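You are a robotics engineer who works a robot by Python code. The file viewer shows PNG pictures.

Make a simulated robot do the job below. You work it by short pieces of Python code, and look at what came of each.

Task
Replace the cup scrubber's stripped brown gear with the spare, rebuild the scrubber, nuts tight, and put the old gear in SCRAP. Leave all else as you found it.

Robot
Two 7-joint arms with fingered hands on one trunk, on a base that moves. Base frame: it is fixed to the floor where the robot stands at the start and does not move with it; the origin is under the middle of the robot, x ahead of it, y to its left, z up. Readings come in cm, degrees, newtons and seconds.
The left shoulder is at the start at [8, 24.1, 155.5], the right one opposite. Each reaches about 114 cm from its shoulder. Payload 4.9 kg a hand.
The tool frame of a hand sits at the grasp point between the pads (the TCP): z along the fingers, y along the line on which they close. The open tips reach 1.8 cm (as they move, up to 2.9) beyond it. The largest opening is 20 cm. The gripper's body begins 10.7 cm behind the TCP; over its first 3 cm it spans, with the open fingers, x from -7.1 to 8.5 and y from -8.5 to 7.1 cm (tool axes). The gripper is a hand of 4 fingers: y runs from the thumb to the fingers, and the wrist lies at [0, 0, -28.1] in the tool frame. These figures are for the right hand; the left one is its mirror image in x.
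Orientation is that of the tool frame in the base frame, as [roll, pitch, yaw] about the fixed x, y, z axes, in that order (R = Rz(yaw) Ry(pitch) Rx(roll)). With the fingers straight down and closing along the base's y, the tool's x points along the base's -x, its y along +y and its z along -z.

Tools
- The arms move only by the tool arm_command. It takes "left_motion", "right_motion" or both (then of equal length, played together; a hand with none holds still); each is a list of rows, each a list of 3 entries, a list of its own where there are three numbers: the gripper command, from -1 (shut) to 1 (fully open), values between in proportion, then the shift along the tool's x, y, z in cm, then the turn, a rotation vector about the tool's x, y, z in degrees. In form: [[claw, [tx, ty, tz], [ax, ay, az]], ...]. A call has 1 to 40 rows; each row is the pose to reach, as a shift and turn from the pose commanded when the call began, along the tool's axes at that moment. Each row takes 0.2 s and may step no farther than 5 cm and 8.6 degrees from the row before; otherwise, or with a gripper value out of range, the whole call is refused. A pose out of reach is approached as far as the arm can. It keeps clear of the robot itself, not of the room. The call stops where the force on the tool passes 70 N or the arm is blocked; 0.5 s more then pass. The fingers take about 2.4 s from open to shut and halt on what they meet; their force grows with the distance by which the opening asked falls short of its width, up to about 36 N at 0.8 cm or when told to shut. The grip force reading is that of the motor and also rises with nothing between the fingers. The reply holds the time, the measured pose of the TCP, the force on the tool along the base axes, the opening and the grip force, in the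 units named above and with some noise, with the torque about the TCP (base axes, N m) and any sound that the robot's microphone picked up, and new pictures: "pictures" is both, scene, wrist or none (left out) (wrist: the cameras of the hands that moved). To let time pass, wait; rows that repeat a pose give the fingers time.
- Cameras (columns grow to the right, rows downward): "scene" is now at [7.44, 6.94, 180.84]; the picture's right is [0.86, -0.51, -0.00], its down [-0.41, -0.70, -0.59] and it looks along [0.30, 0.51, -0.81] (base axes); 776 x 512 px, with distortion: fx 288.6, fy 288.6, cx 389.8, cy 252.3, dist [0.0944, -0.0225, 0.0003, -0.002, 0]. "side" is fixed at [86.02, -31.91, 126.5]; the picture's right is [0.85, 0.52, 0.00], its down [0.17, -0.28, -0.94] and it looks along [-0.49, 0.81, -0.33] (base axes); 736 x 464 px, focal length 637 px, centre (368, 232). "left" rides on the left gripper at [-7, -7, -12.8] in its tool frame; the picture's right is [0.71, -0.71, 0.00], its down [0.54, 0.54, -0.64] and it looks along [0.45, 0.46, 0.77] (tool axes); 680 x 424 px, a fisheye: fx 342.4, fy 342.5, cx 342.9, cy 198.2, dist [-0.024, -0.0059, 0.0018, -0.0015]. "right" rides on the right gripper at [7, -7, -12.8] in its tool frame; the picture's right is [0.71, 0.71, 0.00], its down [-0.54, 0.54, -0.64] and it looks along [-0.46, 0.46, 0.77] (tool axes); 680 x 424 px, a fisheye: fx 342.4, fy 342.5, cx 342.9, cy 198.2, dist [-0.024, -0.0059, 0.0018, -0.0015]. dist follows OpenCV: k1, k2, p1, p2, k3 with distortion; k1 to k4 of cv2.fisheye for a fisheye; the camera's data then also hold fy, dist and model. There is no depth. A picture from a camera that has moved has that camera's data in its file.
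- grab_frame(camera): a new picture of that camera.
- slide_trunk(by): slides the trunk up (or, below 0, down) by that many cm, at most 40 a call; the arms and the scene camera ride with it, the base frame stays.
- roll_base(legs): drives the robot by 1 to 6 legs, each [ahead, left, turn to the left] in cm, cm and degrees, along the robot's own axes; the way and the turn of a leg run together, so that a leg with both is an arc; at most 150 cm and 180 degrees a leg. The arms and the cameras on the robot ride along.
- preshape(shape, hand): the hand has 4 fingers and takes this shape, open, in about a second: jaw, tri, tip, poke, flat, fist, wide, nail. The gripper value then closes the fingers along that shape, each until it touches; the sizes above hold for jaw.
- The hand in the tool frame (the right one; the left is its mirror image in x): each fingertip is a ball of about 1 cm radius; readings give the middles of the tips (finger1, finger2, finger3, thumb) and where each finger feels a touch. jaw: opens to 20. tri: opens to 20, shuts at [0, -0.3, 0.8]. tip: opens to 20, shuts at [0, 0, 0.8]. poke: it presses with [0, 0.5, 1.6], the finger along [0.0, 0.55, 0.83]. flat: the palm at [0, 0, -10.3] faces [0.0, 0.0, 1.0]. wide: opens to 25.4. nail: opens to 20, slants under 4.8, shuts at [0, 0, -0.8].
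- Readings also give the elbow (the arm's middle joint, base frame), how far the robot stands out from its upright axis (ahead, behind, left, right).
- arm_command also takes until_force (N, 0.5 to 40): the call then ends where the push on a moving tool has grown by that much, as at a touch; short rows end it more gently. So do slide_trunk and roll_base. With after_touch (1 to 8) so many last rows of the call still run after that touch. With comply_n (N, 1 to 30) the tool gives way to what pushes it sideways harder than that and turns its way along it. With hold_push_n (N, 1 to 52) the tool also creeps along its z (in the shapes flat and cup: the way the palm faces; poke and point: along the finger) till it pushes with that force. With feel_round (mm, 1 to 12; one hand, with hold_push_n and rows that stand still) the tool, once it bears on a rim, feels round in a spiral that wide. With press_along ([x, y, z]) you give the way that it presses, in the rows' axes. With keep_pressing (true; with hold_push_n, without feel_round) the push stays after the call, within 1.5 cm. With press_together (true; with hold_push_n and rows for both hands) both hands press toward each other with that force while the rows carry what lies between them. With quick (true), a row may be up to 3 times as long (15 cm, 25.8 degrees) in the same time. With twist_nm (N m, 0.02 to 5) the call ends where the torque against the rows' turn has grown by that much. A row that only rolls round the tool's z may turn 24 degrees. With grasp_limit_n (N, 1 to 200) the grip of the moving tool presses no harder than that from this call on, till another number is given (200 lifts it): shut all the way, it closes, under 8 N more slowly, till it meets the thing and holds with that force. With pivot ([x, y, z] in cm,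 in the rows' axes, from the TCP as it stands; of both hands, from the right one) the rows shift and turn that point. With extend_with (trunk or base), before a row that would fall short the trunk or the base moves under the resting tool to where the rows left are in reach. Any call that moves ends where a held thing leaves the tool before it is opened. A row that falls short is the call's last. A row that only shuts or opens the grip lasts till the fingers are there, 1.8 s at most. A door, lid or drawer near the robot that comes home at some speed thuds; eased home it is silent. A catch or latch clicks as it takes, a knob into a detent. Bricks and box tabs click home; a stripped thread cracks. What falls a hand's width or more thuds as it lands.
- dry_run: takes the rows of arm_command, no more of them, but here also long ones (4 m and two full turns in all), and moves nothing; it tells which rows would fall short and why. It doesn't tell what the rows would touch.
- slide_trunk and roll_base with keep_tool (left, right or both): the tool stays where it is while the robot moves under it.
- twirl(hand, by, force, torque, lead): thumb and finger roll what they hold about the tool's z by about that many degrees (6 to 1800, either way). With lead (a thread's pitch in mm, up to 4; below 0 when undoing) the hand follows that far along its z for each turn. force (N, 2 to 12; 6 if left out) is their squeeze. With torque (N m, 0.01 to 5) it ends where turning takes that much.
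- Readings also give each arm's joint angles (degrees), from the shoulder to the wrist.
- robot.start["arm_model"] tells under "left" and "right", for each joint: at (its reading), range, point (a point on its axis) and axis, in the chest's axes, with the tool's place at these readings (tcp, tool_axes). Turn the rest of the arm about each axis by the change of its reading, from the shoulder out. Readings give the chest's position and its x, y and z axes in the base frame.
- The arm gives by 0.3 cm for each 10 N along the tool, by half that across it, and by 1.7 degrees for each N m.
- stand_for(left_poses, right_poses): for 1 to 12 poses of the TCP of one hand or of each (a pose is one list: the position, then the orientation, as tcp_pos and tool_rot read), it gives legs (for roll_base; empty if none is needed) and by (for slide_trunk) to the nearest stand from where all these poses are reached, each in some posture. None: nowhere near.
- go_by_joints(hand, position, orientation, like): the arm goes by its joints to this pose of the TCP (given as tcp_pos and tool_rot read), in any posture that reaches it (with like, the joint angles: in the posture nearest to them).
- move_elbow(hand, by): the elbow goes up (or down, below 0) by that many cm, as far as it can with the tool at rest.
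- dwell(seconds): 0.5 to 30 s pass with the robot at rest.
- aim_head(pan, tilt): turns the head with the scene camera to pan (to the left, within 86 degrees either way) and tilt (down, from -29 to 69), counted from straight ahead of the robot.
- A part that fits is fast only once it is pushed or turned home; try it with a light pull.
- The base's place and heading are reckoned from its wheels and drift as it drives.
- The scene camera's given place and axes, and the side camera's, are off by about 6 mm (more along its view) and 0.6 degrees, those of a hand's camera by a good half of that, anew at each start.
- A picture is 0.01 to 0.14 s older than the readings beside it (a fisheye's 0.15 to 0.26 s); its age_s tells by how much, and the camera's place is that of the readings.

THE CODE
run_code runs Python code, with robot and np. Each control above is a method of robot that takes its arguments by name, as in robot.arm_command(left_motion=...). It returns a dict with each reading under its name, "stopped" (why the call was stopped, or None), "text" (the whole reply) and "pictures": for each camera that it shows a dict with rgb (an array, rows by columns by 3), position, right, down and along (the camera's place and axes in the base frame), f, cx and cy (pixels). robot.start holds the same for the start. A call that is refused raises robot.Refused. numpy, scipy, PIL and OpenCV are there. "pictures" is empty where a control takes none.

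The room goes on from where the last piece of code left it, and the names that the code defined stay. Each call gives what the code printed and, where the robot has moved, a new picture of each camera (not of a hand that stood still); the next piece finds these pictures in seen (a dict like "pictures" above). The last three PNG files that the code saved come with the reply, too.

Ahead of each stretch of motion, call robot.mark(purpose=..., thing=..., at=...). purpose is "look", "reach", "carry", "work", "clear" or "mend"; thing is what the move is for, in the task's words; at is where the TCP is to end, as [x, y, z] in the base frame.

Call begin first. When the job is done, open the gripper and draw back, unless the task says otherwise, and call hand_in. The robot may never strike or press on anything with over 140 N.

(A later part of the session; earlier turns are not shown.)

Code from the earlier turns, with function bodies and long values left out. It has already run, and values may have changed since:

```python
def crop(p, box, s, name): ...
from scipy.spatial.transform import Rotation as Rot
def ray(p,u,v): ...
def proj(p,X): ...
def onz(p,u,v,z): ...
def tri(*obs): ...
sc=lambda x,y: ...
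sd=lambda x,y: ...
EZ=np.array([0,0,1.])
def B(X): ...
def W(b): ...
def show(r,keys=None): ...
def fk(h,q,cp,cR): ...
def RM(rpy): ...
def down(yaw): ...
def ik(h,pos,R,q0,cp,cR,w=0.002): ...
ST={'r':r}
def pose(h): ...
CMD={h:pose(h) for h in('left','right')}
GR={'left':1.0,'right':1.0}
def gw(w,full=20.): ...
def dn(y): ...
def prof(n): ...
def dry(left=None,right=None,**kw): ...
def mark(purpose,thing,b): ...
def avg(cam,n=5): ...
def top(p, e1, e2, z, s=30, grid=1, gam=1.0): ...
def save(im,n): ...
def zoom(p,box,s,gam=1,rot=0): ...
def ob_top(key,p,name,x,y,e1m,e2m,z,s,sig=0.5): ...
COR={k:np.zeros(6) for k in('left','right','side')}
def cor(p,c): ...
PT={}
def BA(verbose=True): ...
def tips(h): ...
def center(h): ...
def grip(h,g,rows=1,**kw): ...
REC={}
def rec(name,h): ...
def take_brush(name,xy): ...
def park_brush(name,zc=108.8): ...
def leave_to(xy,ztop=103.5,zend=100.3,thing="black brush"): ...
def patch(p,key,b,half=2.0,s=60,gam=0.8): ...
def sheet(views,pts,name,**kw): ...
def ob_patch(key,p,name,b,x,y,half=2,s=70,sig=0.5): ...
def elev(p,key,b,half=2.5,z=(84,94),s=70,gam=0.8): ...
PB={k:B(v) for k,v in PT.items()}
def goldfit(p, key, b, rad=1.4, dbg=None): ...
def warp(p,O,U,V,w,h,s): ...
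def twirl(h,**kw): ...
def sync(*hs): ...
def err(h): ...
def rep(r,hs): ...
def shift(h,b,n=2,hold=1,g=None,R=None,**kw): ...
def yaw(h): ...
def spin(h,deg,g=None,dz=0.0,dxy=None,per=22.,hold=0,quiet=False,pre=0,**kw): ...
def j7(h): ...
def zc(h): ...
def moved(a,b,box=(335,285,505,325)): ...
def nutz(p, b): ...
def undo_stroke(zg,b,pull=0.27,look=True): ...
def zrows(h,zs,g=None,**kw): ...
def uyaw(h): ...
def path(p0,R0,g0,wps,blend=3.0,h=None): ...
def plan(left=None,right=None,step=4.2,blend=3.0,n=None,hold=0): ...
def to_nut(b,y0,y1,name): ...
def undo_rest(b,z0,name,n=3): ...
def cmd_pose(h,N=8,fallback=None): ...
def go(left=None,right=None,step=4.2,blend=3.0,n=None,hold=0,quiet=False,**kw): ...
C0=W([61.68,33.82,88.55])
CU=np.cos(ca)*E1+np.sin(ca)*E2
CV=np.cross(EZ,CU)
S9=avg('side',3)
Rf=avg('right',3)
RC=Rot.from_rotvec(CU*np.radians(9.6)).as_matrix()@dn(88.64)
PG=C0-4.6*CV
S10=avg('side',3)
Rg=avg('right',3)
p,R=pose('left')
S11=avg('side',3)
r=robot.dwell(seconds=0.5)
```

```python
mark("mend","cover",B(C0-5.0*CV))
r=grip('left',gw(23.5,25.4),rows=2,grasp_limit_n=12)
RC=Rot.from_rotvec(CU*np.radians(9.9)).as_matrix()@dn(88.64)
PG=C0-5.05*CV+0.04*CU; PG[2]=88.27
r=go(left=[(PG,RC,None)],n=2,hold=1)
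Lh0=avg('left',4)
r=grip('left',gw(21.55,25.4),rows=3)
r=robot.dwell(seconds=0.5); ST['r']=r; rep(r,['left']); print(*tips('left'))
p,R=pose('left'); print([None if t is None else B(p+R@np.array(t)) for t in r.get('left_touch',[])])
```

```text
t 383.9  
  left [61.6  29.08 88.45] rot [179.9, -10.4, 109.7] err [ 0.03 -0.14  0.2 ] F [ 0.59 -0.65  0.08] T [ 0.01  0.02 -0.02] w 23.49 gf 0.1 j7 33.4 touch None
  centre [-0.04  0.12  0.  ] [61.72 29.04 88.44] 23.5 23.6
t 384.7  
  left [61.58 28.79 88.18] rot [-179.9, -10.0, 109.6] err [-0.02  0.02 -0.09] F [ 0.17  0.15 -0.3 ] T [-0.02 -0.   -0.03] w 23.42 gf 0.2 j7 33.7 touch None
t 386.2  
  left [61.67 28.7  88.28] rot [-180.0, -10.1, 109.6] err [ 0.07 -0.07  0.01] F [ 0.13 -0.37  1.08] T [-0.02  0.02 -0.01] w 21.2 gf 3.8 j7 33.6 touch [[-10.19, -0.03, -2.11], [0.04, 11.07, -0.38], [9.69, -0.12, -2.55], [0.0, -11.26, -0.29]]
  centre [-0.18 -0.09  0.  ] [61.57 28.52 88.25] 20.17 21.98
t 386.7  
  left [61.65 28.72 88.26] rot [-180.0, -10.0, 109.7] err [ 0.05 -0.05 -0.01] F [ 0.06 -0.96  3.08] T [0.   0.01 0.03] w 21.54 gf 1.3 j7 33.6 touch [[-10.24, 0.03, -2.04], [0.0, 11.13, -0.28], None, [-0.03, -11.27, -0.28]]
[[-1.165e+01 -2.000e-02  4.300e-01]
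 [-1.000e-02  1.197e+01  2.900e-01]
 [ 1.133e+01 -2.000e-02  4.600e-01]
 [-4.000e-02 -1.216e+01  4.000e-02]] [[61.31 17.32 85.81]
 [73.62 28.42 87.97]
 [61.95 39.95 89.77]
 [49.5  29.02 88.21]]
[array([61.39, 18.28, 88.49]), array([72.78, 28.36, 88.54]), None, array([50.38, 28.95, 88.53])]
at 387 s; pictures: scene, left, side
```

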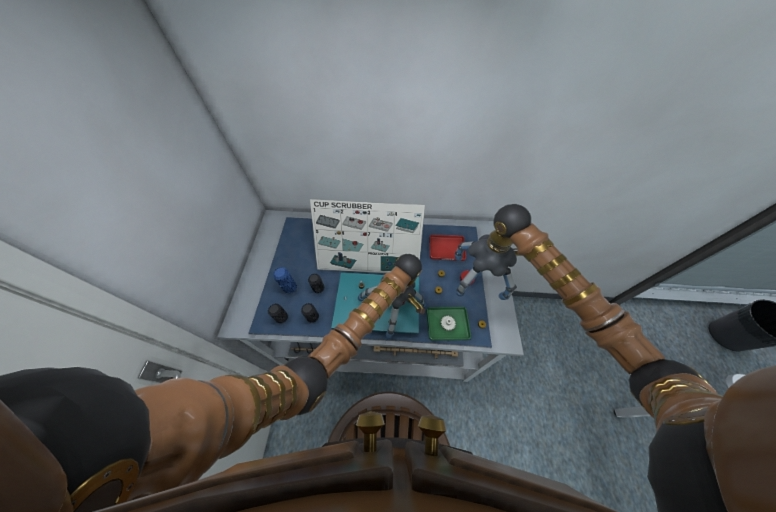

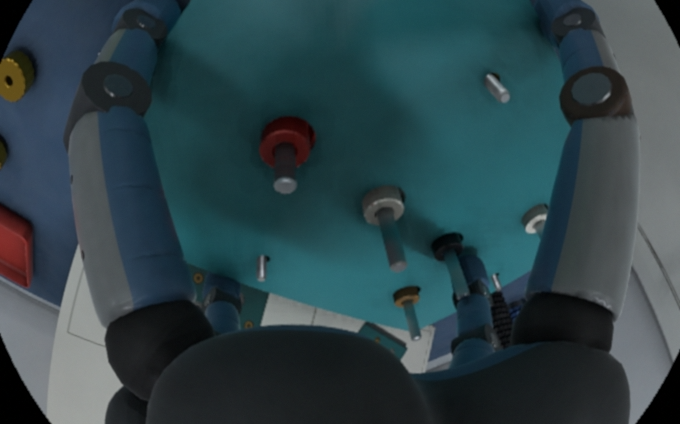

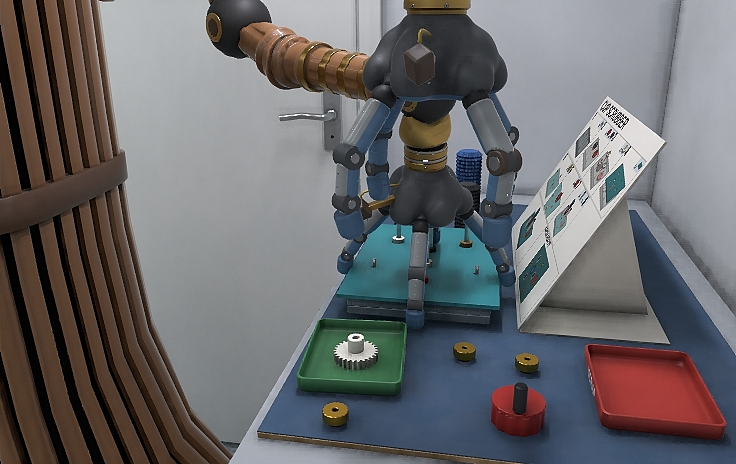

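```python
def tinfo(h='left'):
    r=ST['r']; print('  tips',r[h+'_fingertips']); p,R=pose(h); print('  touch world',[None if t is None else B(p+R@np.array(t)).tolist() for t in (r.get(h+'_touch') or [])])
r=grip('left',gw(21.2,25.4),rows=3); tinfo()
r=robot.dwell(seconds=1.0); ST['r']=r; rep(r,['left']); tinfo()
```

```text
t 388.0  
  left [61.65 28.72 88.27] rot [-180.0, -9.9, 109.7] err [ 0.05 -0.05  0.  ] F [ 0.09 -1.38  3.32] T [-0.03  0.02  0.  ] w 21.49 gf 1.6 j7 33.7 touch [[-10.2, -0.06, -2.08], [0.03, 11.16, -0.34], None, [-0.03, -11.34, -0.3]]
  centre [-0.18 -0.12  0.  ] [61.53 28.54 88.24] 20.78 22.18
  tips [[-11.57, -0.06, 0.4], [-0.01, 11.97, 0.29], [11.21, 0.08, 0.64], [-0.05, -12.21, 0.24]]
  touch world [[61.3, 18.32, 88.57], [72.81, 28.38, 88.61], None, [50.31, 28.95, 88.56]]
t 389.0  
  left [61.67 28.7  88.25] rot [-180.0, -9.9, 109.6] err [ 0.07 -0.07 -0.02] F [ 0.31 -1.57  2.91] T [-0.09 -0.06  0.01] w 21.2 gf 2.1 j7 33.6 touch [[-10.14, 0.06, -2.15], [-0.06, 11.07, -0.48], [9.73, -0.17, -2.59], [0.0, -11.36, -0.44]]
  tips [[-11.51, 0.03, 0.46], [0.03, 11.92, 0.29], [11.01, -0.03, 0.7], [0.07, -12.19, 0.09]]
  touch world [[61.42, 18.34, 88.62], [72.73, 28.23, 88.71], [61.77, 37.84, 92.47], [50.31, 28.96, 88.68]]
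at 389 s; pictures: scene, left, side
```

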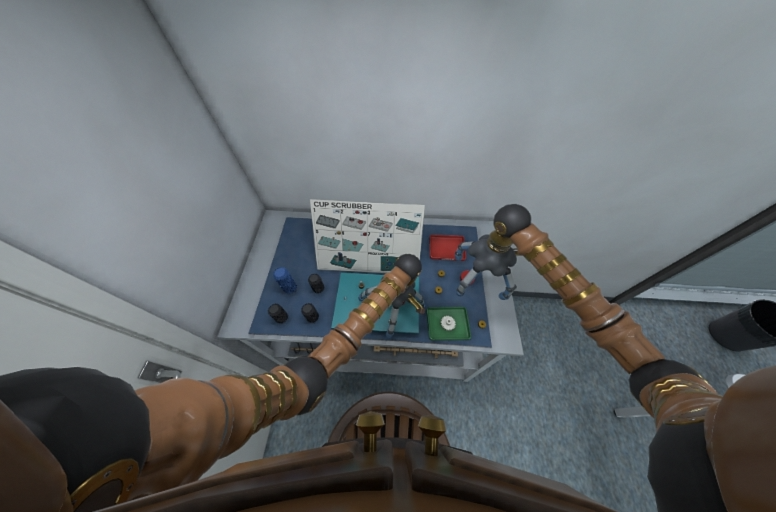

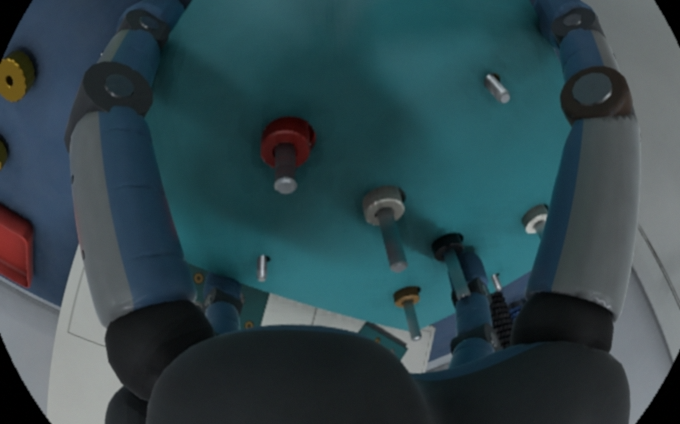

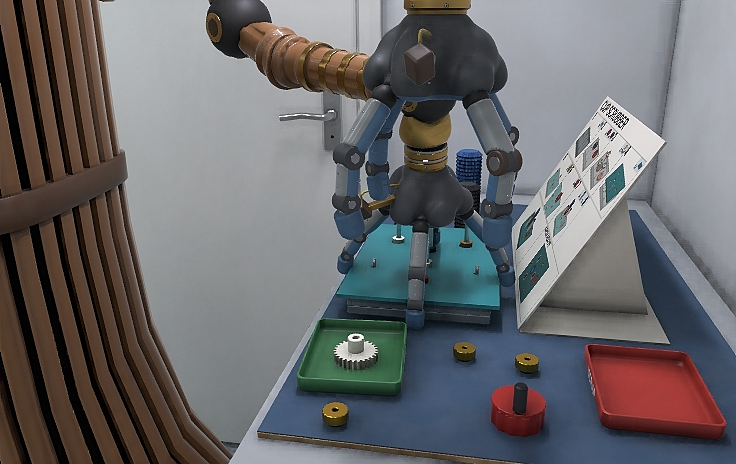

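```python
r=grip('left',gw(20.6,25.4),rows=3); tinfo()
r=robot.dwell(seconds=0.7); ST['r']=r; rep(r,['left']); tinfo()
```

```text
t 390.3  
  left [61.66 28.7  88.28] rot [-180.0, -9.9, 109.8] err [ 0.06 -0.07  0.01] F [ 0.18 -1.81  3.41] T [-0.03 -0.05 -0.02] w 21.26 gf 12.2 j7 33.6 touch [[-10.24, -0.03, -2.06], [-0.04, 11.1, -0.39], [9.7, -0.12, -2.7], [0.01, -11.38, -0.32]]
  centre [-0.19 -0.15  0.  ] [61.5  28.52 88.25] 20.15 22.04
  tips [[-11.27, 0.04, 0.51], [0.09, 11.87, 0.29], [10.88, -0.02, 0.67], [0.01, -12.17, 0.07]]
  touch world [[61.35, 18.27, 88.55], [72.75, 28.31, 88.66], [61.78, 37.79, 92.61], [50.28, 28.96, 88.6]]
t 391.0  
  left [61.67 28.7  88.3 ] rot [-179.9, -10.0, 109.8] err [ 0.07 -0.07  0.03] F [ 0.28 -1.91  4.25] T [0.05 0.01 0.03] w 20.78 gf 8.6 j7 33.7 touch [[-10.24, 0.01, -2.04], [-0.02, 11.03, -0.3], [9.7, -0.09, -2.52], [0.0, -11.38, -0.3]]
  tips [[-11.2, 0.05, 0.52], [0.04, 11.83, 0.29], [10.88, -0.02, 0.67], [0.01, -12.17, 0.07]]
  touch world [[61.41, 18.26, 88.53], [72.69, 28.34, 88.57], [61.82, 37.81, 92.47], [50.29, 28.94, 88.62]]
at 391 s; pictures: scene, left, side
```

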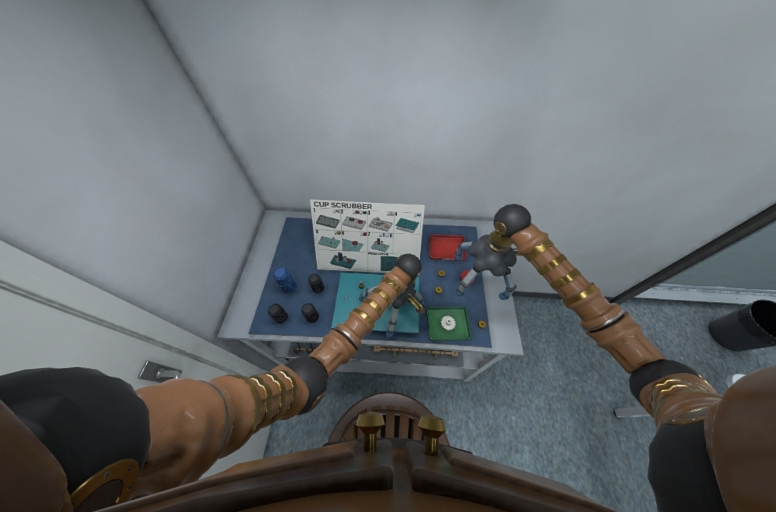

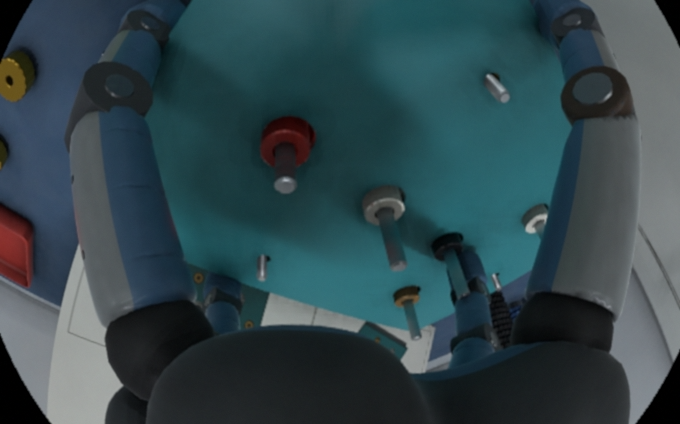

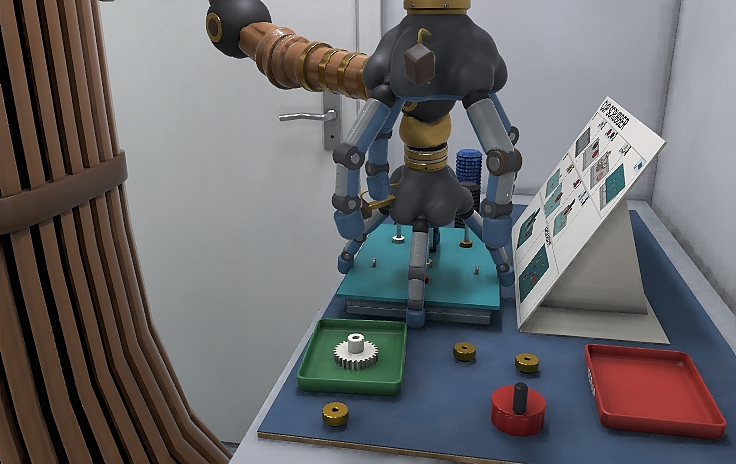

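```python
rec('cover_home','left'); Lh2=REC['cover_home']['pic']; S12=avg('side',4); Rh=avg('right',4); CMDHOME=CMD['left']
mark("work","cover",B(PG+0.8*EZ))
r=zrows('left',[.15,.3,.45,.6,.75,.9,.9,.9],g=gw(20.3,25.4),until_force=12); tinfo()
S13=avg('side',4); Lh3=avg('left',3)
save(np.vstack([zoom(p,(325,215,525,330),6,0.8) for p in(S12,S13)]),'a.png')
```

```text
t 392.9  
  left [61.53 28.63 88.95] rot [-179.7, -9.8, 109.7] err [-0.05 -0.13 -0.21] F [ 2.9  -5.39 -6.09] T [-0.02  0.14  0.02] w 20.49 gf 10.2 j7 33.3 touch [[-10.19, -0.04, -2.03], [-0.02, 11.14, -0.2], [9.58, -0.06, -2.02], [0.08, -11.31, -0.01]]
  tips [[-11.2, 0.05, 0.52], [0.04, 11.83, 0.29], [10.47, 0.02, 0.75], [-0.04, -11.97, 0.25]]
  touch world [[61.22, 18.25, 89.22], [72.67, 28.28, 89.09], [61.74, 37.73, 92.57], [50.23, 29.02, 89.03]]
at 393 s; pictures: scene, left, side, a.png
```

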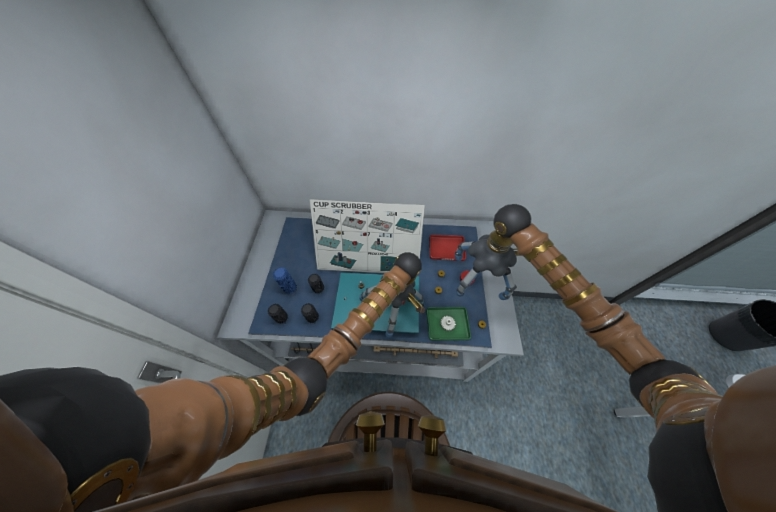

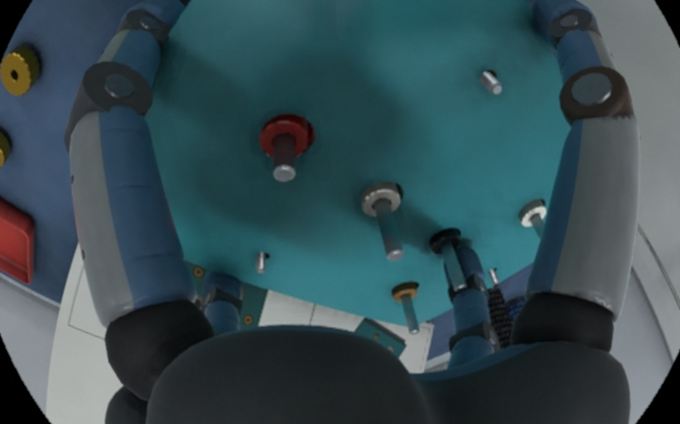

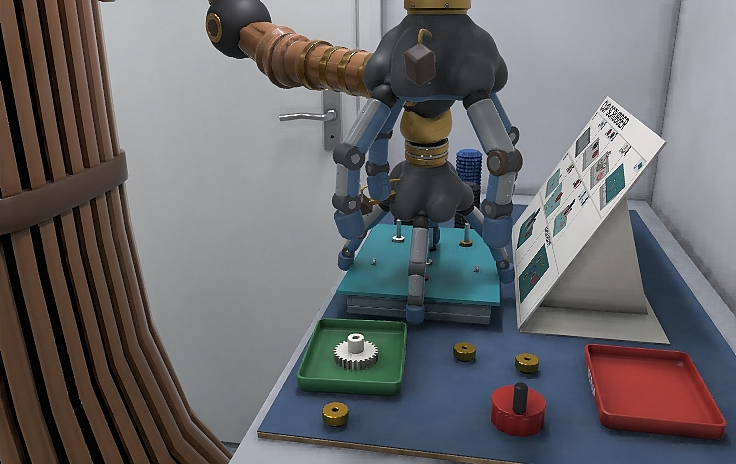

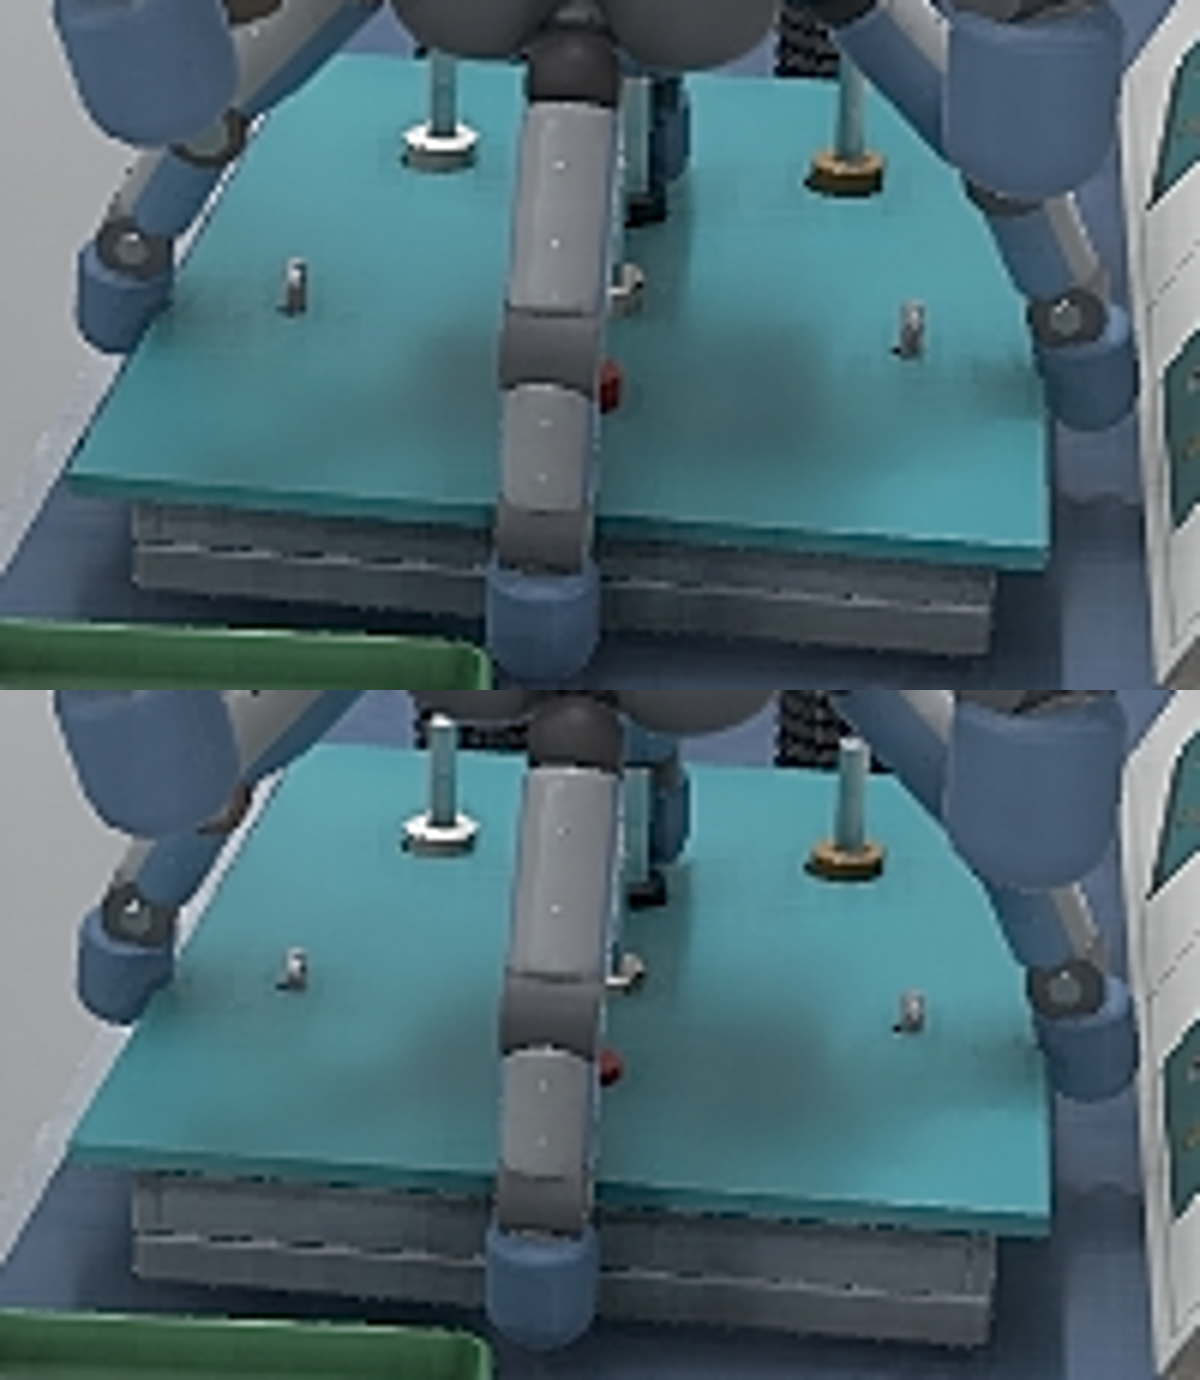

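```python
def cov_move(d,rotU=0.,rotV=0.,rotZ=0.,n=4,hold=2,g=None,**kw):
    p,R=CMD['left']; R2=Rot.from_rotvec(np.radians(CU*rotU+CV*rotV+EZ*rotZ)).as_matrix()@R
    r=go(left=[(p+W(d),R2,g)],n=n,hold=hold,**kw); tinfo(); return r
r=cov_move([0.12,-0.28,0.7],rotU=1.3,n=5,until_force=12)
S14=avg('side',4); Lh4=avg('left',3); Ri=avg('right',3)
save(np.vstack([zoom(p,(325,205,525,330),6,0.8) for p in(S14,)]),'a.png')
```

```text
t 394.8  
  left [61.88 28.45 89.86] rot [-179.4, -11.7, 109.8] err [ 0.17 -0.04 -0.  ] F [ 3.68 -3.2  -1.64] T [0.23 0.18 0.01] w 20.33 gf 3.1 j7 34.4 touch [[-10.41, -0.05, -0.91], [-0.02, 10.84, -0.05], None, [-0.22, -11.4, 1.28]]
  tips [[-11.19, -0.16, 0.42], [-0.07, 11.62, 0.4], [10.76, 0.03, 0.84], [0.01, -11.5, 0.41]]
  touch world [[61.57, 18.07, 88.64], [72.72, 28.15, 89.79], None, [50.47, 28.76, 88.68]]
at 395 s; pictures: scene, left, side, a.png
```

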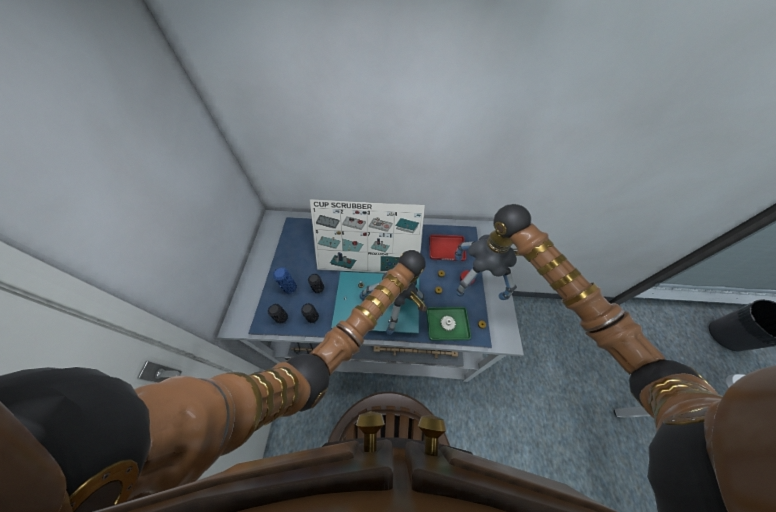

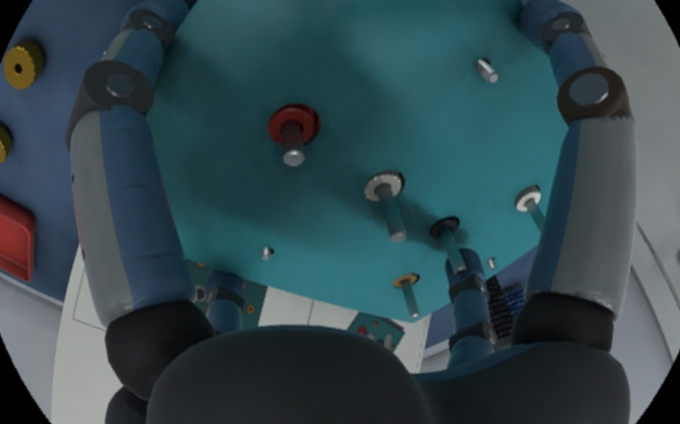

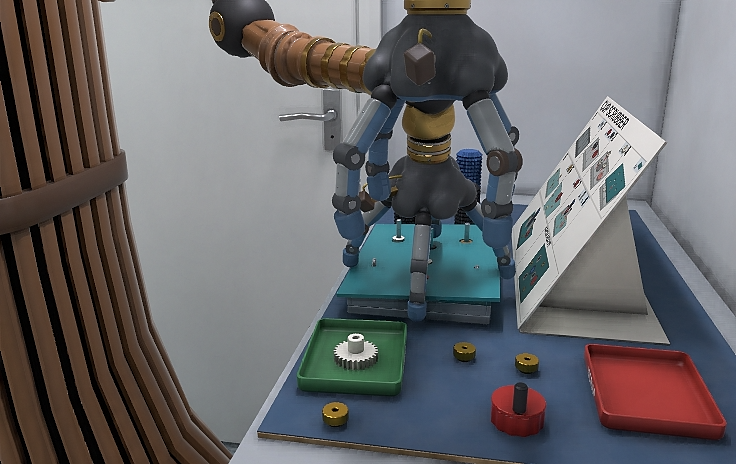

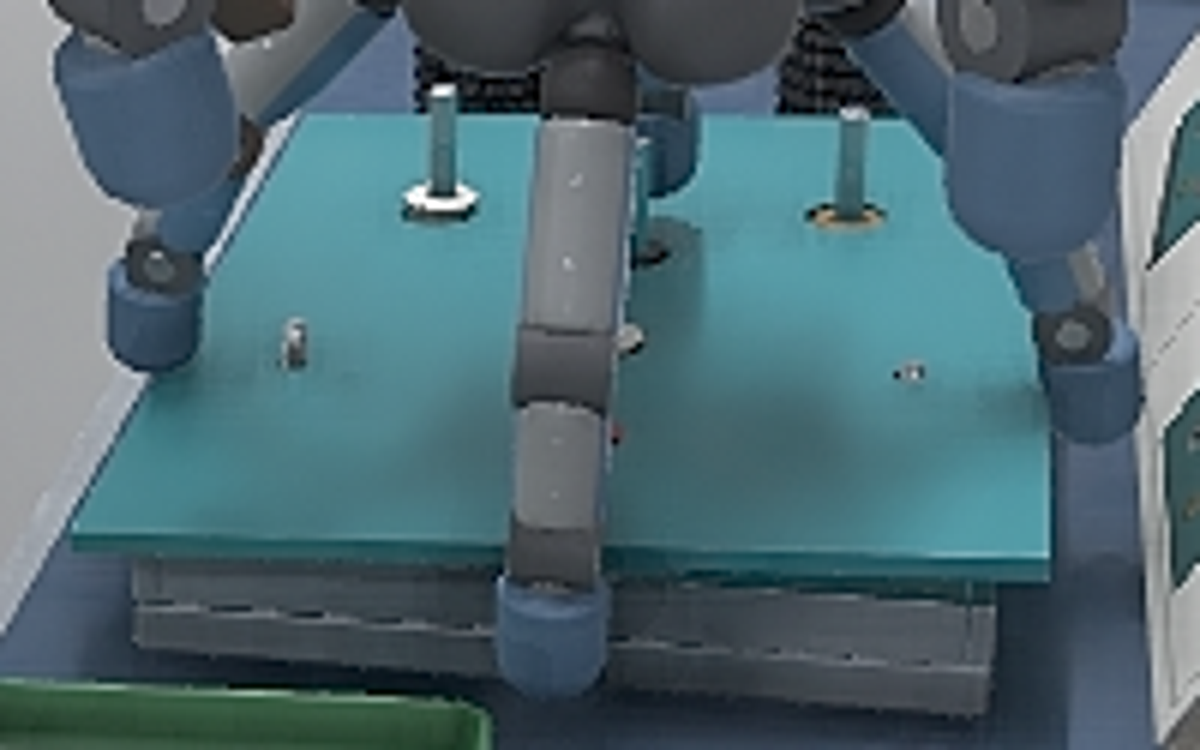

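```python
mark("mend","cover",[61.8,28.5,96])
r=cov_move([0.0,0.0,-0.58],rotV=2.8,n=5,hold=1)
r=grip('left',gw(23.8,25.4),rows=2)
p,R=CMD['left']
r=go(left=[(p+W([0,0,7]),None,None)],step=2.5)
S15=avg('side',4); Rj=avg('right',4)
save(np.vstack([zoom(p,(325,205,525,330),6,0.8) for p in(S9,S15)]),'a.png')
q=cor(Rj,COR['right'])
save(np.hstack([top(q,(58,90),(-18,22),87.42,s=24,gam=0.8),top(q,(58,90),(-10,4),90.4,s=24,gam=0.8)]),'b.png')
```

```text
t 396.5  
  left [61.84 28.67 89.38] rot [-177.0, -11.5, 109.3] err [0.13 0.18 0.1 ] F [ 3.48 -1.25 -0.6 ] T [0.02 0.12 0.06] w 21.37 gf 11.9 j7 33.6 touch [[-10.39, 0.08, -0.83], [0.07, 10.84, 0.09], None, [-0.16, -11.51, 1.15]]
  tips [[-11.36, 0.02, 0.51], [0.1, 11.69, 0.39], [11.3, 0.0, 0.62], [-0.09, -11.6, 0.35]]
  touch world [[61.6, 18.32, 88.12], [72.66, 28.49, 88.75], None, [50.29, 29.02, 88.81]]
t 397.9  
  left [61.58 28.51 89.39] rot [-177.2, -11.4, 109.1] err [-0.13  0.02  0.11] F [ 1.87 -0.6   0.  ] T [-0.    0.02  0.  ] w 23.83 gf 0.1 j7 33.6 touch None
  centre [-0.08 -0.08  0.  ] [61.49 28.44 89.38] 23.55 23.79
t 399.3  
  left [61.91 28.63 96.38] rot [-177.2, -11.2, 109.2] err [0.2  0.14 0.1 ] F [-0.15  0.17  0.2 ] T [ 0.02 -0.01  0.03] w 23.83 gf 0.2 j7 32.0 touch None
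at 399 s; pictures: scene, left, side, a.png, b.png
```

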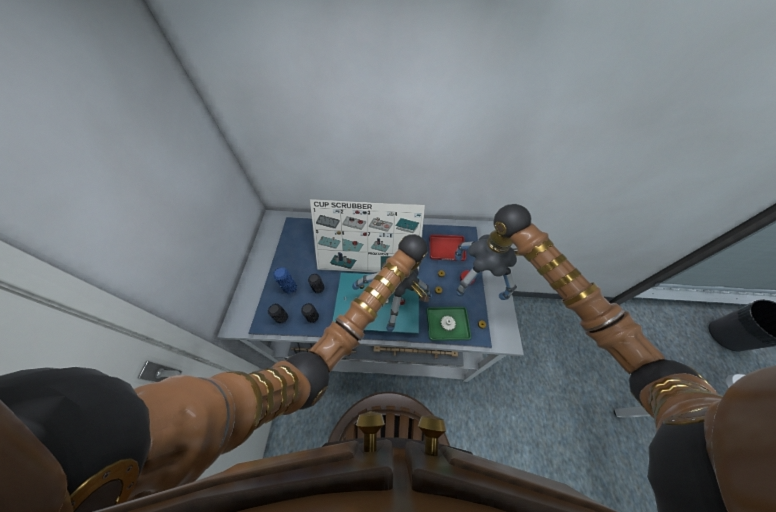

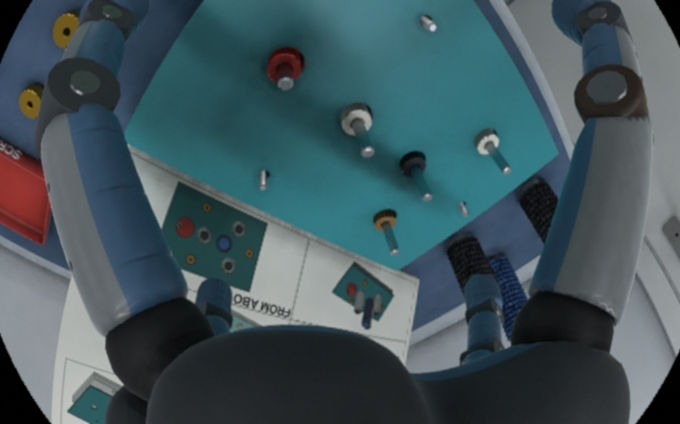

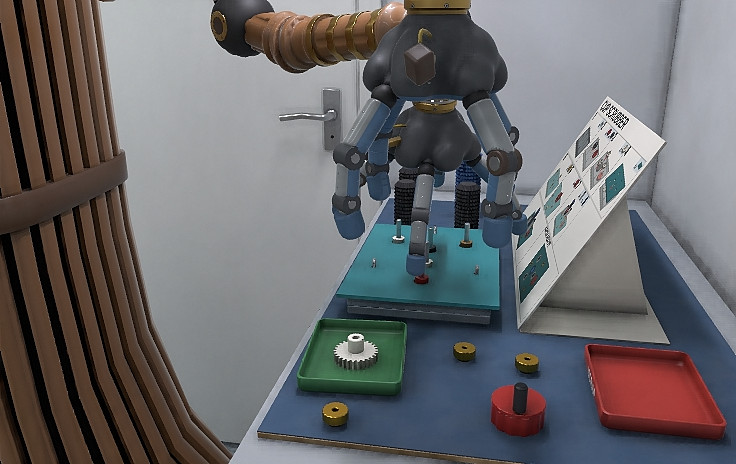

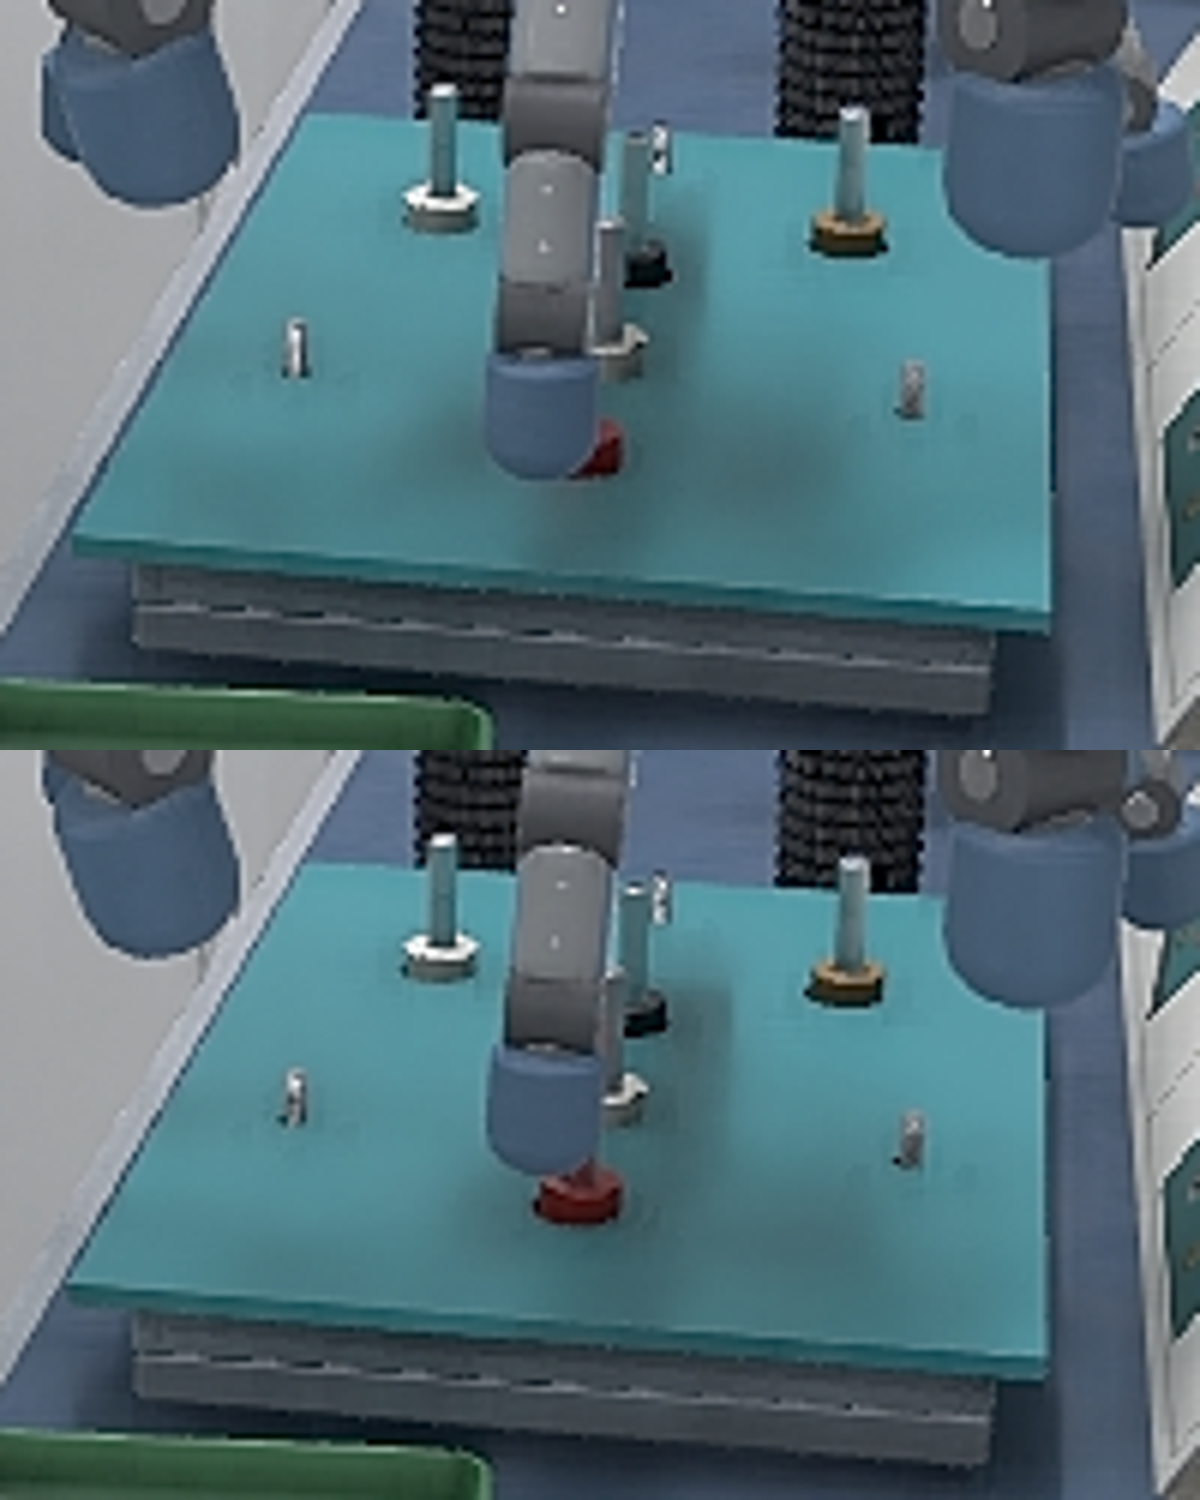

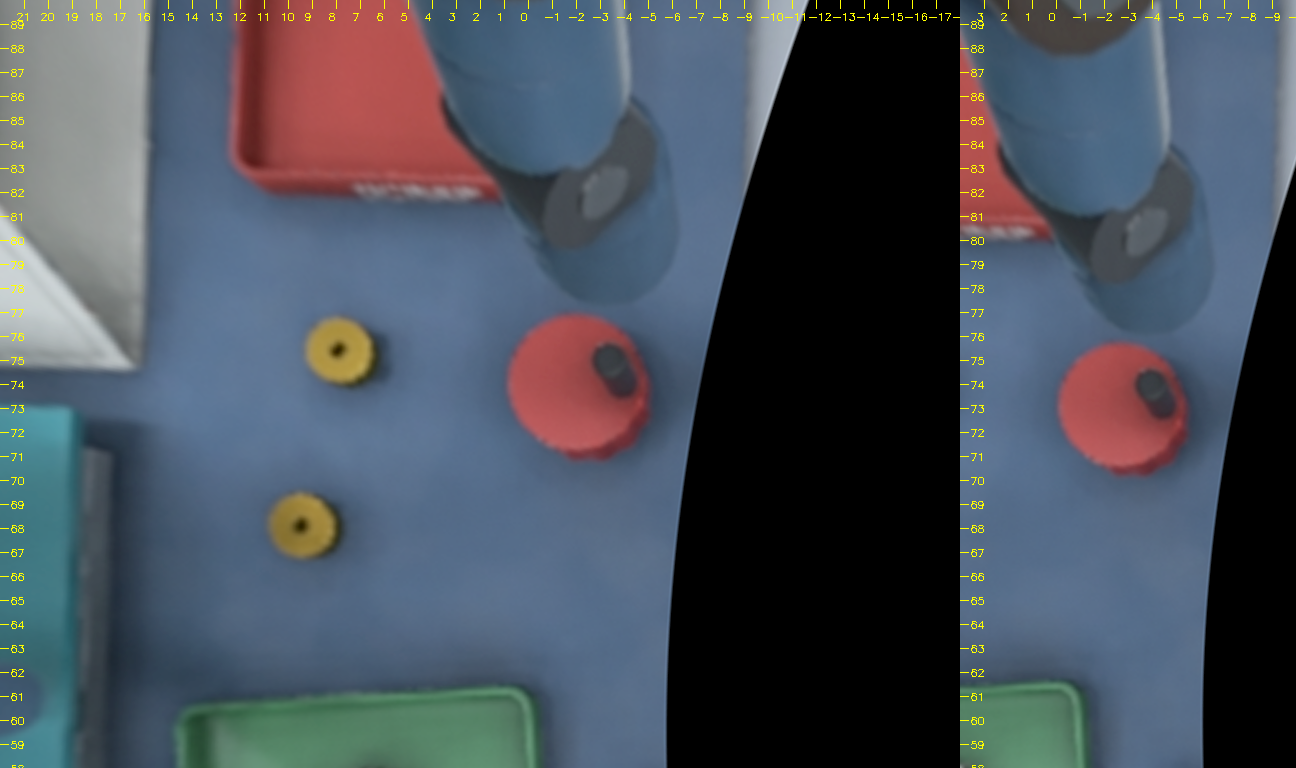

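```python
def finger_pts(r):
    b=np.radians(4.9*(11-r)); mid=np.array([r,0.8]); ax=np.array([np.sin(b),-np.cos(b)]); out=np.array([np.cos(b),np.sin(b)])
    pad0=mid+0.2*out; pad1=pad0+1.1*ax; j3=mid+2.25*ax-0.25*out; j1=np.array([5.0,-10.3])
    d=j3-j1; D=np.linalg.norm(d); l1,l2=6.8,3.85; a_=(l1*l1-l2*l2+D*D)/(2*D); hh=np.sqrt(max(l1*l1-a_*a_,0)); u=d/D
    j2=j1+a_*u+hh*np.array([u[1],-u[0]]); 
    return [(pad0,1.2),((pad0+pad1)/2,1.2),(pad1,1.2),(j3,1.05),((j2+j3)/2,1.0),(j2,1.3),((j1+2*j2)/3,1.2),((2*j1+j2)/3,1.2),(j1,1.3)]
def spheres(h,p,R,w):
    S=[]
    for dx,dy in((1,0),(0,1),(-1,0),(0,-1)):
        for (rr,z),rad in finger_pts(w/2+1): S.append((np.array([dx*rr,dy*rr,z]),rad))
    for a_ in np.arange(0,360,30): S.append((np.array([4.6*np.cos(np.radians(a_)),4.6*np.sin(np.radians(a_)),-13.0]),2.7))
    S+=[(np.array([0,0,-18.]),4.5),(np.array([0,0,-23.]),4),(np.array([0,0,-28.]),5),(np.array([7 if h=='right' else -7,-7,-13.2]),2.2)]
    return [(B(p+R@c),rad) for c,rad in S]
def dcyl(c,x,y,rad,z0,z1):
    dr=np.hypot(c[0]-x,c[1]-y)-rad; dz=max(z0-c[2],c[2]-z1); return np.hypot(max(dr,0),max(dz,0))+min(max(dr,dz),0)
def dbox(c,lo,hi):
    q=np.maximum(np.array(lo)-c,c-np.array(hi)); return np.linalg.norm(np.maximum(q,0))+min(q.max(),0)
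def dcard(c):
    o=np.array([75.3,0,84.85]); u=np.array([0.5,0,0.866]); s=np.clip((c-o)@u,0,30.6); q=o+s*u; q[1]=np.clip(c[1],18.2,63); return np.linalg.norm(c-q)
OBST={**{n:(lambda c,n=n:dcyl(c,*PB[n][:2],0.42,85,PB[n][2])) for n in('pA','pB','pC','pM','pK')},
      **{'stud'+n:(lambda c,n=n:dcyl(c,*PB[n][:2],0.3,85,90.2)) for n in('nA','nB','nC')},
      **{n:(lambda c,n=n:dcyl(c,*B(REC[n+'_park']['pose'][0])[:2],2.6 if n=='blue' else 2.3,85,99.2 if n=='blue' else 95)) for n in('blue','bA','bB','bC')},
      'card':dcard,'mat':lambda c:dbox(c,[47.8,-8.6,80],[102,77.5,84.85]),'bench':lambda c:c[2]-84.2,'green':lambda c:dbox(c,[48.8,-0.3,84],[61,14.8,87]),'red':lambda c:dbox(c,[82.6,-1.8,84],[95,12.8,87]),
      'base':lambda c:dbox(c,[51.8,19.4,84],[71.6,48.2,88.33])}
def clear(h,p,R,w,lim=1.5,extra={}):
    S=spheres(h,p,R,w); o={n:round(min(f(c)-rad for c,rad in S),2) for n,f in {**OBST,**extra}.items()}
    return {n:float(v) for n,v in o.items() if v<lim}
rL,aL,rR,aR=8.8,21.5,6.0,24.0
RL=Rot.from_rotvec(CU*np.radians(-aL)).as_matrix()@dn(88.64); RR=Rot.from_rotvec(CU*np.radians(aR)).as_matrix()@dn(133.64)
def cradle(C,out=0.0):
    # C: middle of the cover's underside
    mL=C+CV*(15.72+0.55+out)-EZ*0.92; pL=mL-RL@np.array([rL,0,0.8])
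    mR=C-CV*(15.72+0.36+out)-EZ*1.1;  pR=mR-RR@np.array([-rR/2,-rR/2,0.8])
    return pL,pR
print('right low fingers',[B(RR@np.array(t)) for t in([rR,0,.8],[0,rR,.8],[-rR,0,.8],[0,-rR,.8])])
CB=W([61.62,33.9,88.33]); HOLEA=PT['pA']-C0; HOLEA[2]=0; CP=W([74.03,-3.95,87.42])-HOLEA; print('pedestal centre',B(CP))
for nm,C,o in(('home',CB,0),('home out',CB,1.3),('ped',CP,0),('ped out',CP,1.3),('up',CB+8*EZ,0),('mid',CB+W([5,-31,8]),0)):
    pL,pR=cradle(C,o); cov={'cover':lambda c,C=C:dbox(np.array([(W(c)-C)@CU,(W(c)-C)@CV,c[2]-C[2]]),[-11.23,-15.72,0],[11.23,15.72,.44])}
    print(nm,B(pL),clear('left',pL,RL,2*rL-2,extra=cov),'|',B(pR),clear('right',pR,RR,2*rR-2,extra=cov))
r=ST['r']; cp=np.array(r['chest position']); cR=np.array(r['chest axes']).T
for dz in(0,-5,-8):
    for nm,C in(('home',CB),('up',CB+8*EZ),('ped',CP)):
        pL,pR=cradle(C); a1=ik('left',pL,RL,np.array([5,5,-10,90,0,-90,10.]),cp+dz*EZ,cR); a2=ik('right',pR,RR,np.array([-10,10,10,80,0,-90,-20.]),cp+dz*EZ,cR)
        print(dz,nm,np.round(a1[0]),round(a1[1],2),np.round(a2[0]),round(a2[1],2))
```

```text
right low fingers [array([-4.14,  4.3 ,  0.99]), array([4.34, 4.1 , 0.99]), array([ 4.16, -3.65, -2.46]), array([-4.33, -3.45, -2.46])]
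pedestal centre [74.11 -0.86 87.42]
home [61.82 42.27 91.38] {'pA': 1.49, 'mat': 1.25, 'base': 0.93, 'cover': -0.04} | [61.32 21.37 89.69] {'mat': 1.05, 'green': 1.31, 'base': 0.36, 'cover': -0.05}
home out [61.85 43.57 91.38] {'pM': 1.1, 'mat': 1.25, 'base': 1.07, 'cover': 0.63} | [61.29 20.07 89.69] {'mat': 1.05, 'green': 0.18, 'base': 1.13, 'cover': 0.69}
ped [74.31  7.52 90.47] {'mat': 0.34, 'bench': 0.99, 'red': 1.49, 'cover': -0.04} | [ 73.81 -13.38  88.78] {'bench': 0.79, 'cover': -0.05}
ped out [74.34  8.82 90.47] {'card': 0.75, 'mat': 0.34, 'bench': 0.99, 'red': 1.49, 'cover': 0.63} | [ 73.78 -14.68  88.78] {'bench': 0.79, 'cover': 0.69}
up [61.82 42.27 99.38] {'cover': -0.04} | [61.32 21.37 97.69] {'cover': -0.05}
mid [66.82 11.27 99.38] {'cover': -0.04} | [66.32 -9.63 97.69] {'cover': -0.05}
0 home [  8.  -0.  -7.  89.  22. -90.  -3.] 0.0 [-15.   0.   6.  86.  24. -82. -38.] 0.0
0 up [   9.   -0.   -6.  100.   22. -100.    1.] 0.0 [-15.  -0.   5.  98.  23. -93. -33.] 0.0
0 ped [-28.  34.  -4.  39.  23. -64.  22.] 0.0 [ 18.  29.  15.  45.  13. -86. -77.] 0.0
-5 home [  9.  -0.  -6.  96.  22. -96.  -0.] 0.0 [-15.  -0.   5.  93.  23. -89. -35.] 0.0
-5 up [   8.    1.   -6.  106.   23. -107.    4.] 0.0 [-15.   0.   5. 104.  24. -99. -30.] 0.0
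-5 ped [-26.  31.  -7.  52.  23. -72.  27.] 0.0 [ 17.  27.  16.  57.  14. -94. -75.] 0.0
-8 home [   9.   -0.   -6.  100.   22. -100.    1.] 0.0 [-15.  -0.   5.  98.  23. -93. -33.] 0.0
-8 up [   8.    1.   -6.  109.   23. -110.    6.] 0.0 [ -15.    1.    6.  107.   24. -103.  -29.] 0.0
-8 ped [-25.  30.  -8.  58.  23. -77.  29.] 0.0 [ 16.  26.  16.  63.  14. -99. -73.] 0.0
at 399 s; pictures: none, as the robot has not moved
```

```python
def check(left=None,right=None,lim=1.0,extra={},**kw):
    out,_=plan(left,right,**kw); worst={}; hh=99
    n=len(list(out.values())[0])
    for i in range(n):
        S={}
        for h in('left','right'):
            p0,R0=CMD[h]; g,t,a_=out[h+'_motion'][i] if h+'_motion' in out else (GR[h],[0,0,0],[0,0,0])
            p=p0+R0@np.array(t); R=R0@Rot.from_rotvec(a_,degrees=True).as_matrix(); w=max((g+1)*10,2.5); S[h]=spheres(h,p,R,w)
            if h+'_motion' in out:
                for k,v in clear(h,p,R,w,lim,extra).items(): worst[h,k]=min(worst.get((h,k),9),v)
        a1=np.array([c for c,_ in S['left']]);a2=np.array([c for c,_ in S['right']])
        hh=min(hh,(np.linalg.norm(a1[:,None]-a2[None],axis=2)-np.array([x for _,x in S['left']])[:,None]-np.array([x for _,x in S['right']])[None]).min())
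    print(n,'rows; near:',worst,'hand-hand',round(hh,1))
mark("reach","cover",B(cradle(CB)[0]))
r=robot.preshape(shape='jaw',hand='left'); ST['r']=r; GR['left']=1.0
pLo=cradle(CB,1.2)[0]; pRo=cradle(CB,1.0)[1]
mv=dict(left=[(pLo+7.5*EZ,RL,gw(2*rL-2)),(pLo+3*EZ,RL,None)],right=[(pRo+9*EZ,RR,gw(2*rR-2)),(pRo+3*EZ,RR,None)])
check(**mv)
r=go(**mv,hold=1,grasp_limit_n=200)
print(*tips('left')); print(*tips('right'))
```

```text
18 rows; near: {} hand-hand 7.4
t 404.8  
  left [61.96 43.36 94.5 ] rot [180.0, 21.3, 109.9] err [ 0.12 -0.11  0.12] F [ 0.75 -0.83 -0.9 ] T [ 0.    0.   -0.01] w 15.51 gf 0.1 j7 -2.2 touch None
  right [61.06 20.5  92.62] rot [162.3, -16.7, 157.8] err [-0.24  0.13 -0.07] F [-0.28  0.11 -0.1 ] T [-0.01 -0.03 -0.01] w 9.89 gf 0.0 j7 -32.0 touch None
[[-8.73  0.01  0.79]
 [-0.01  8.78  0.8 ]
 [ 8.76  0.06  0.79]
 [-0.05 -8.73  0.77]] [[61.77 34.95 96.94]
 [70.73 42.85 93.76]
 [62.22 51.23 90.58]
 [53.23 43.25 93.8 ]]
[[ 5.91 -0.06  0.78]
 [ 0.03  5.94  0.75]
 [-5.97 -0.04  0.75]
 [-0.04 -5.94  0.79]] [[56.92 24.68 93.59]
 [65.32 24.58 93.67]
 [65.18 16.85 90.21]
 [56.82 17.05 90.16]]
at 405 s; pictures: scene, right, left, side
```

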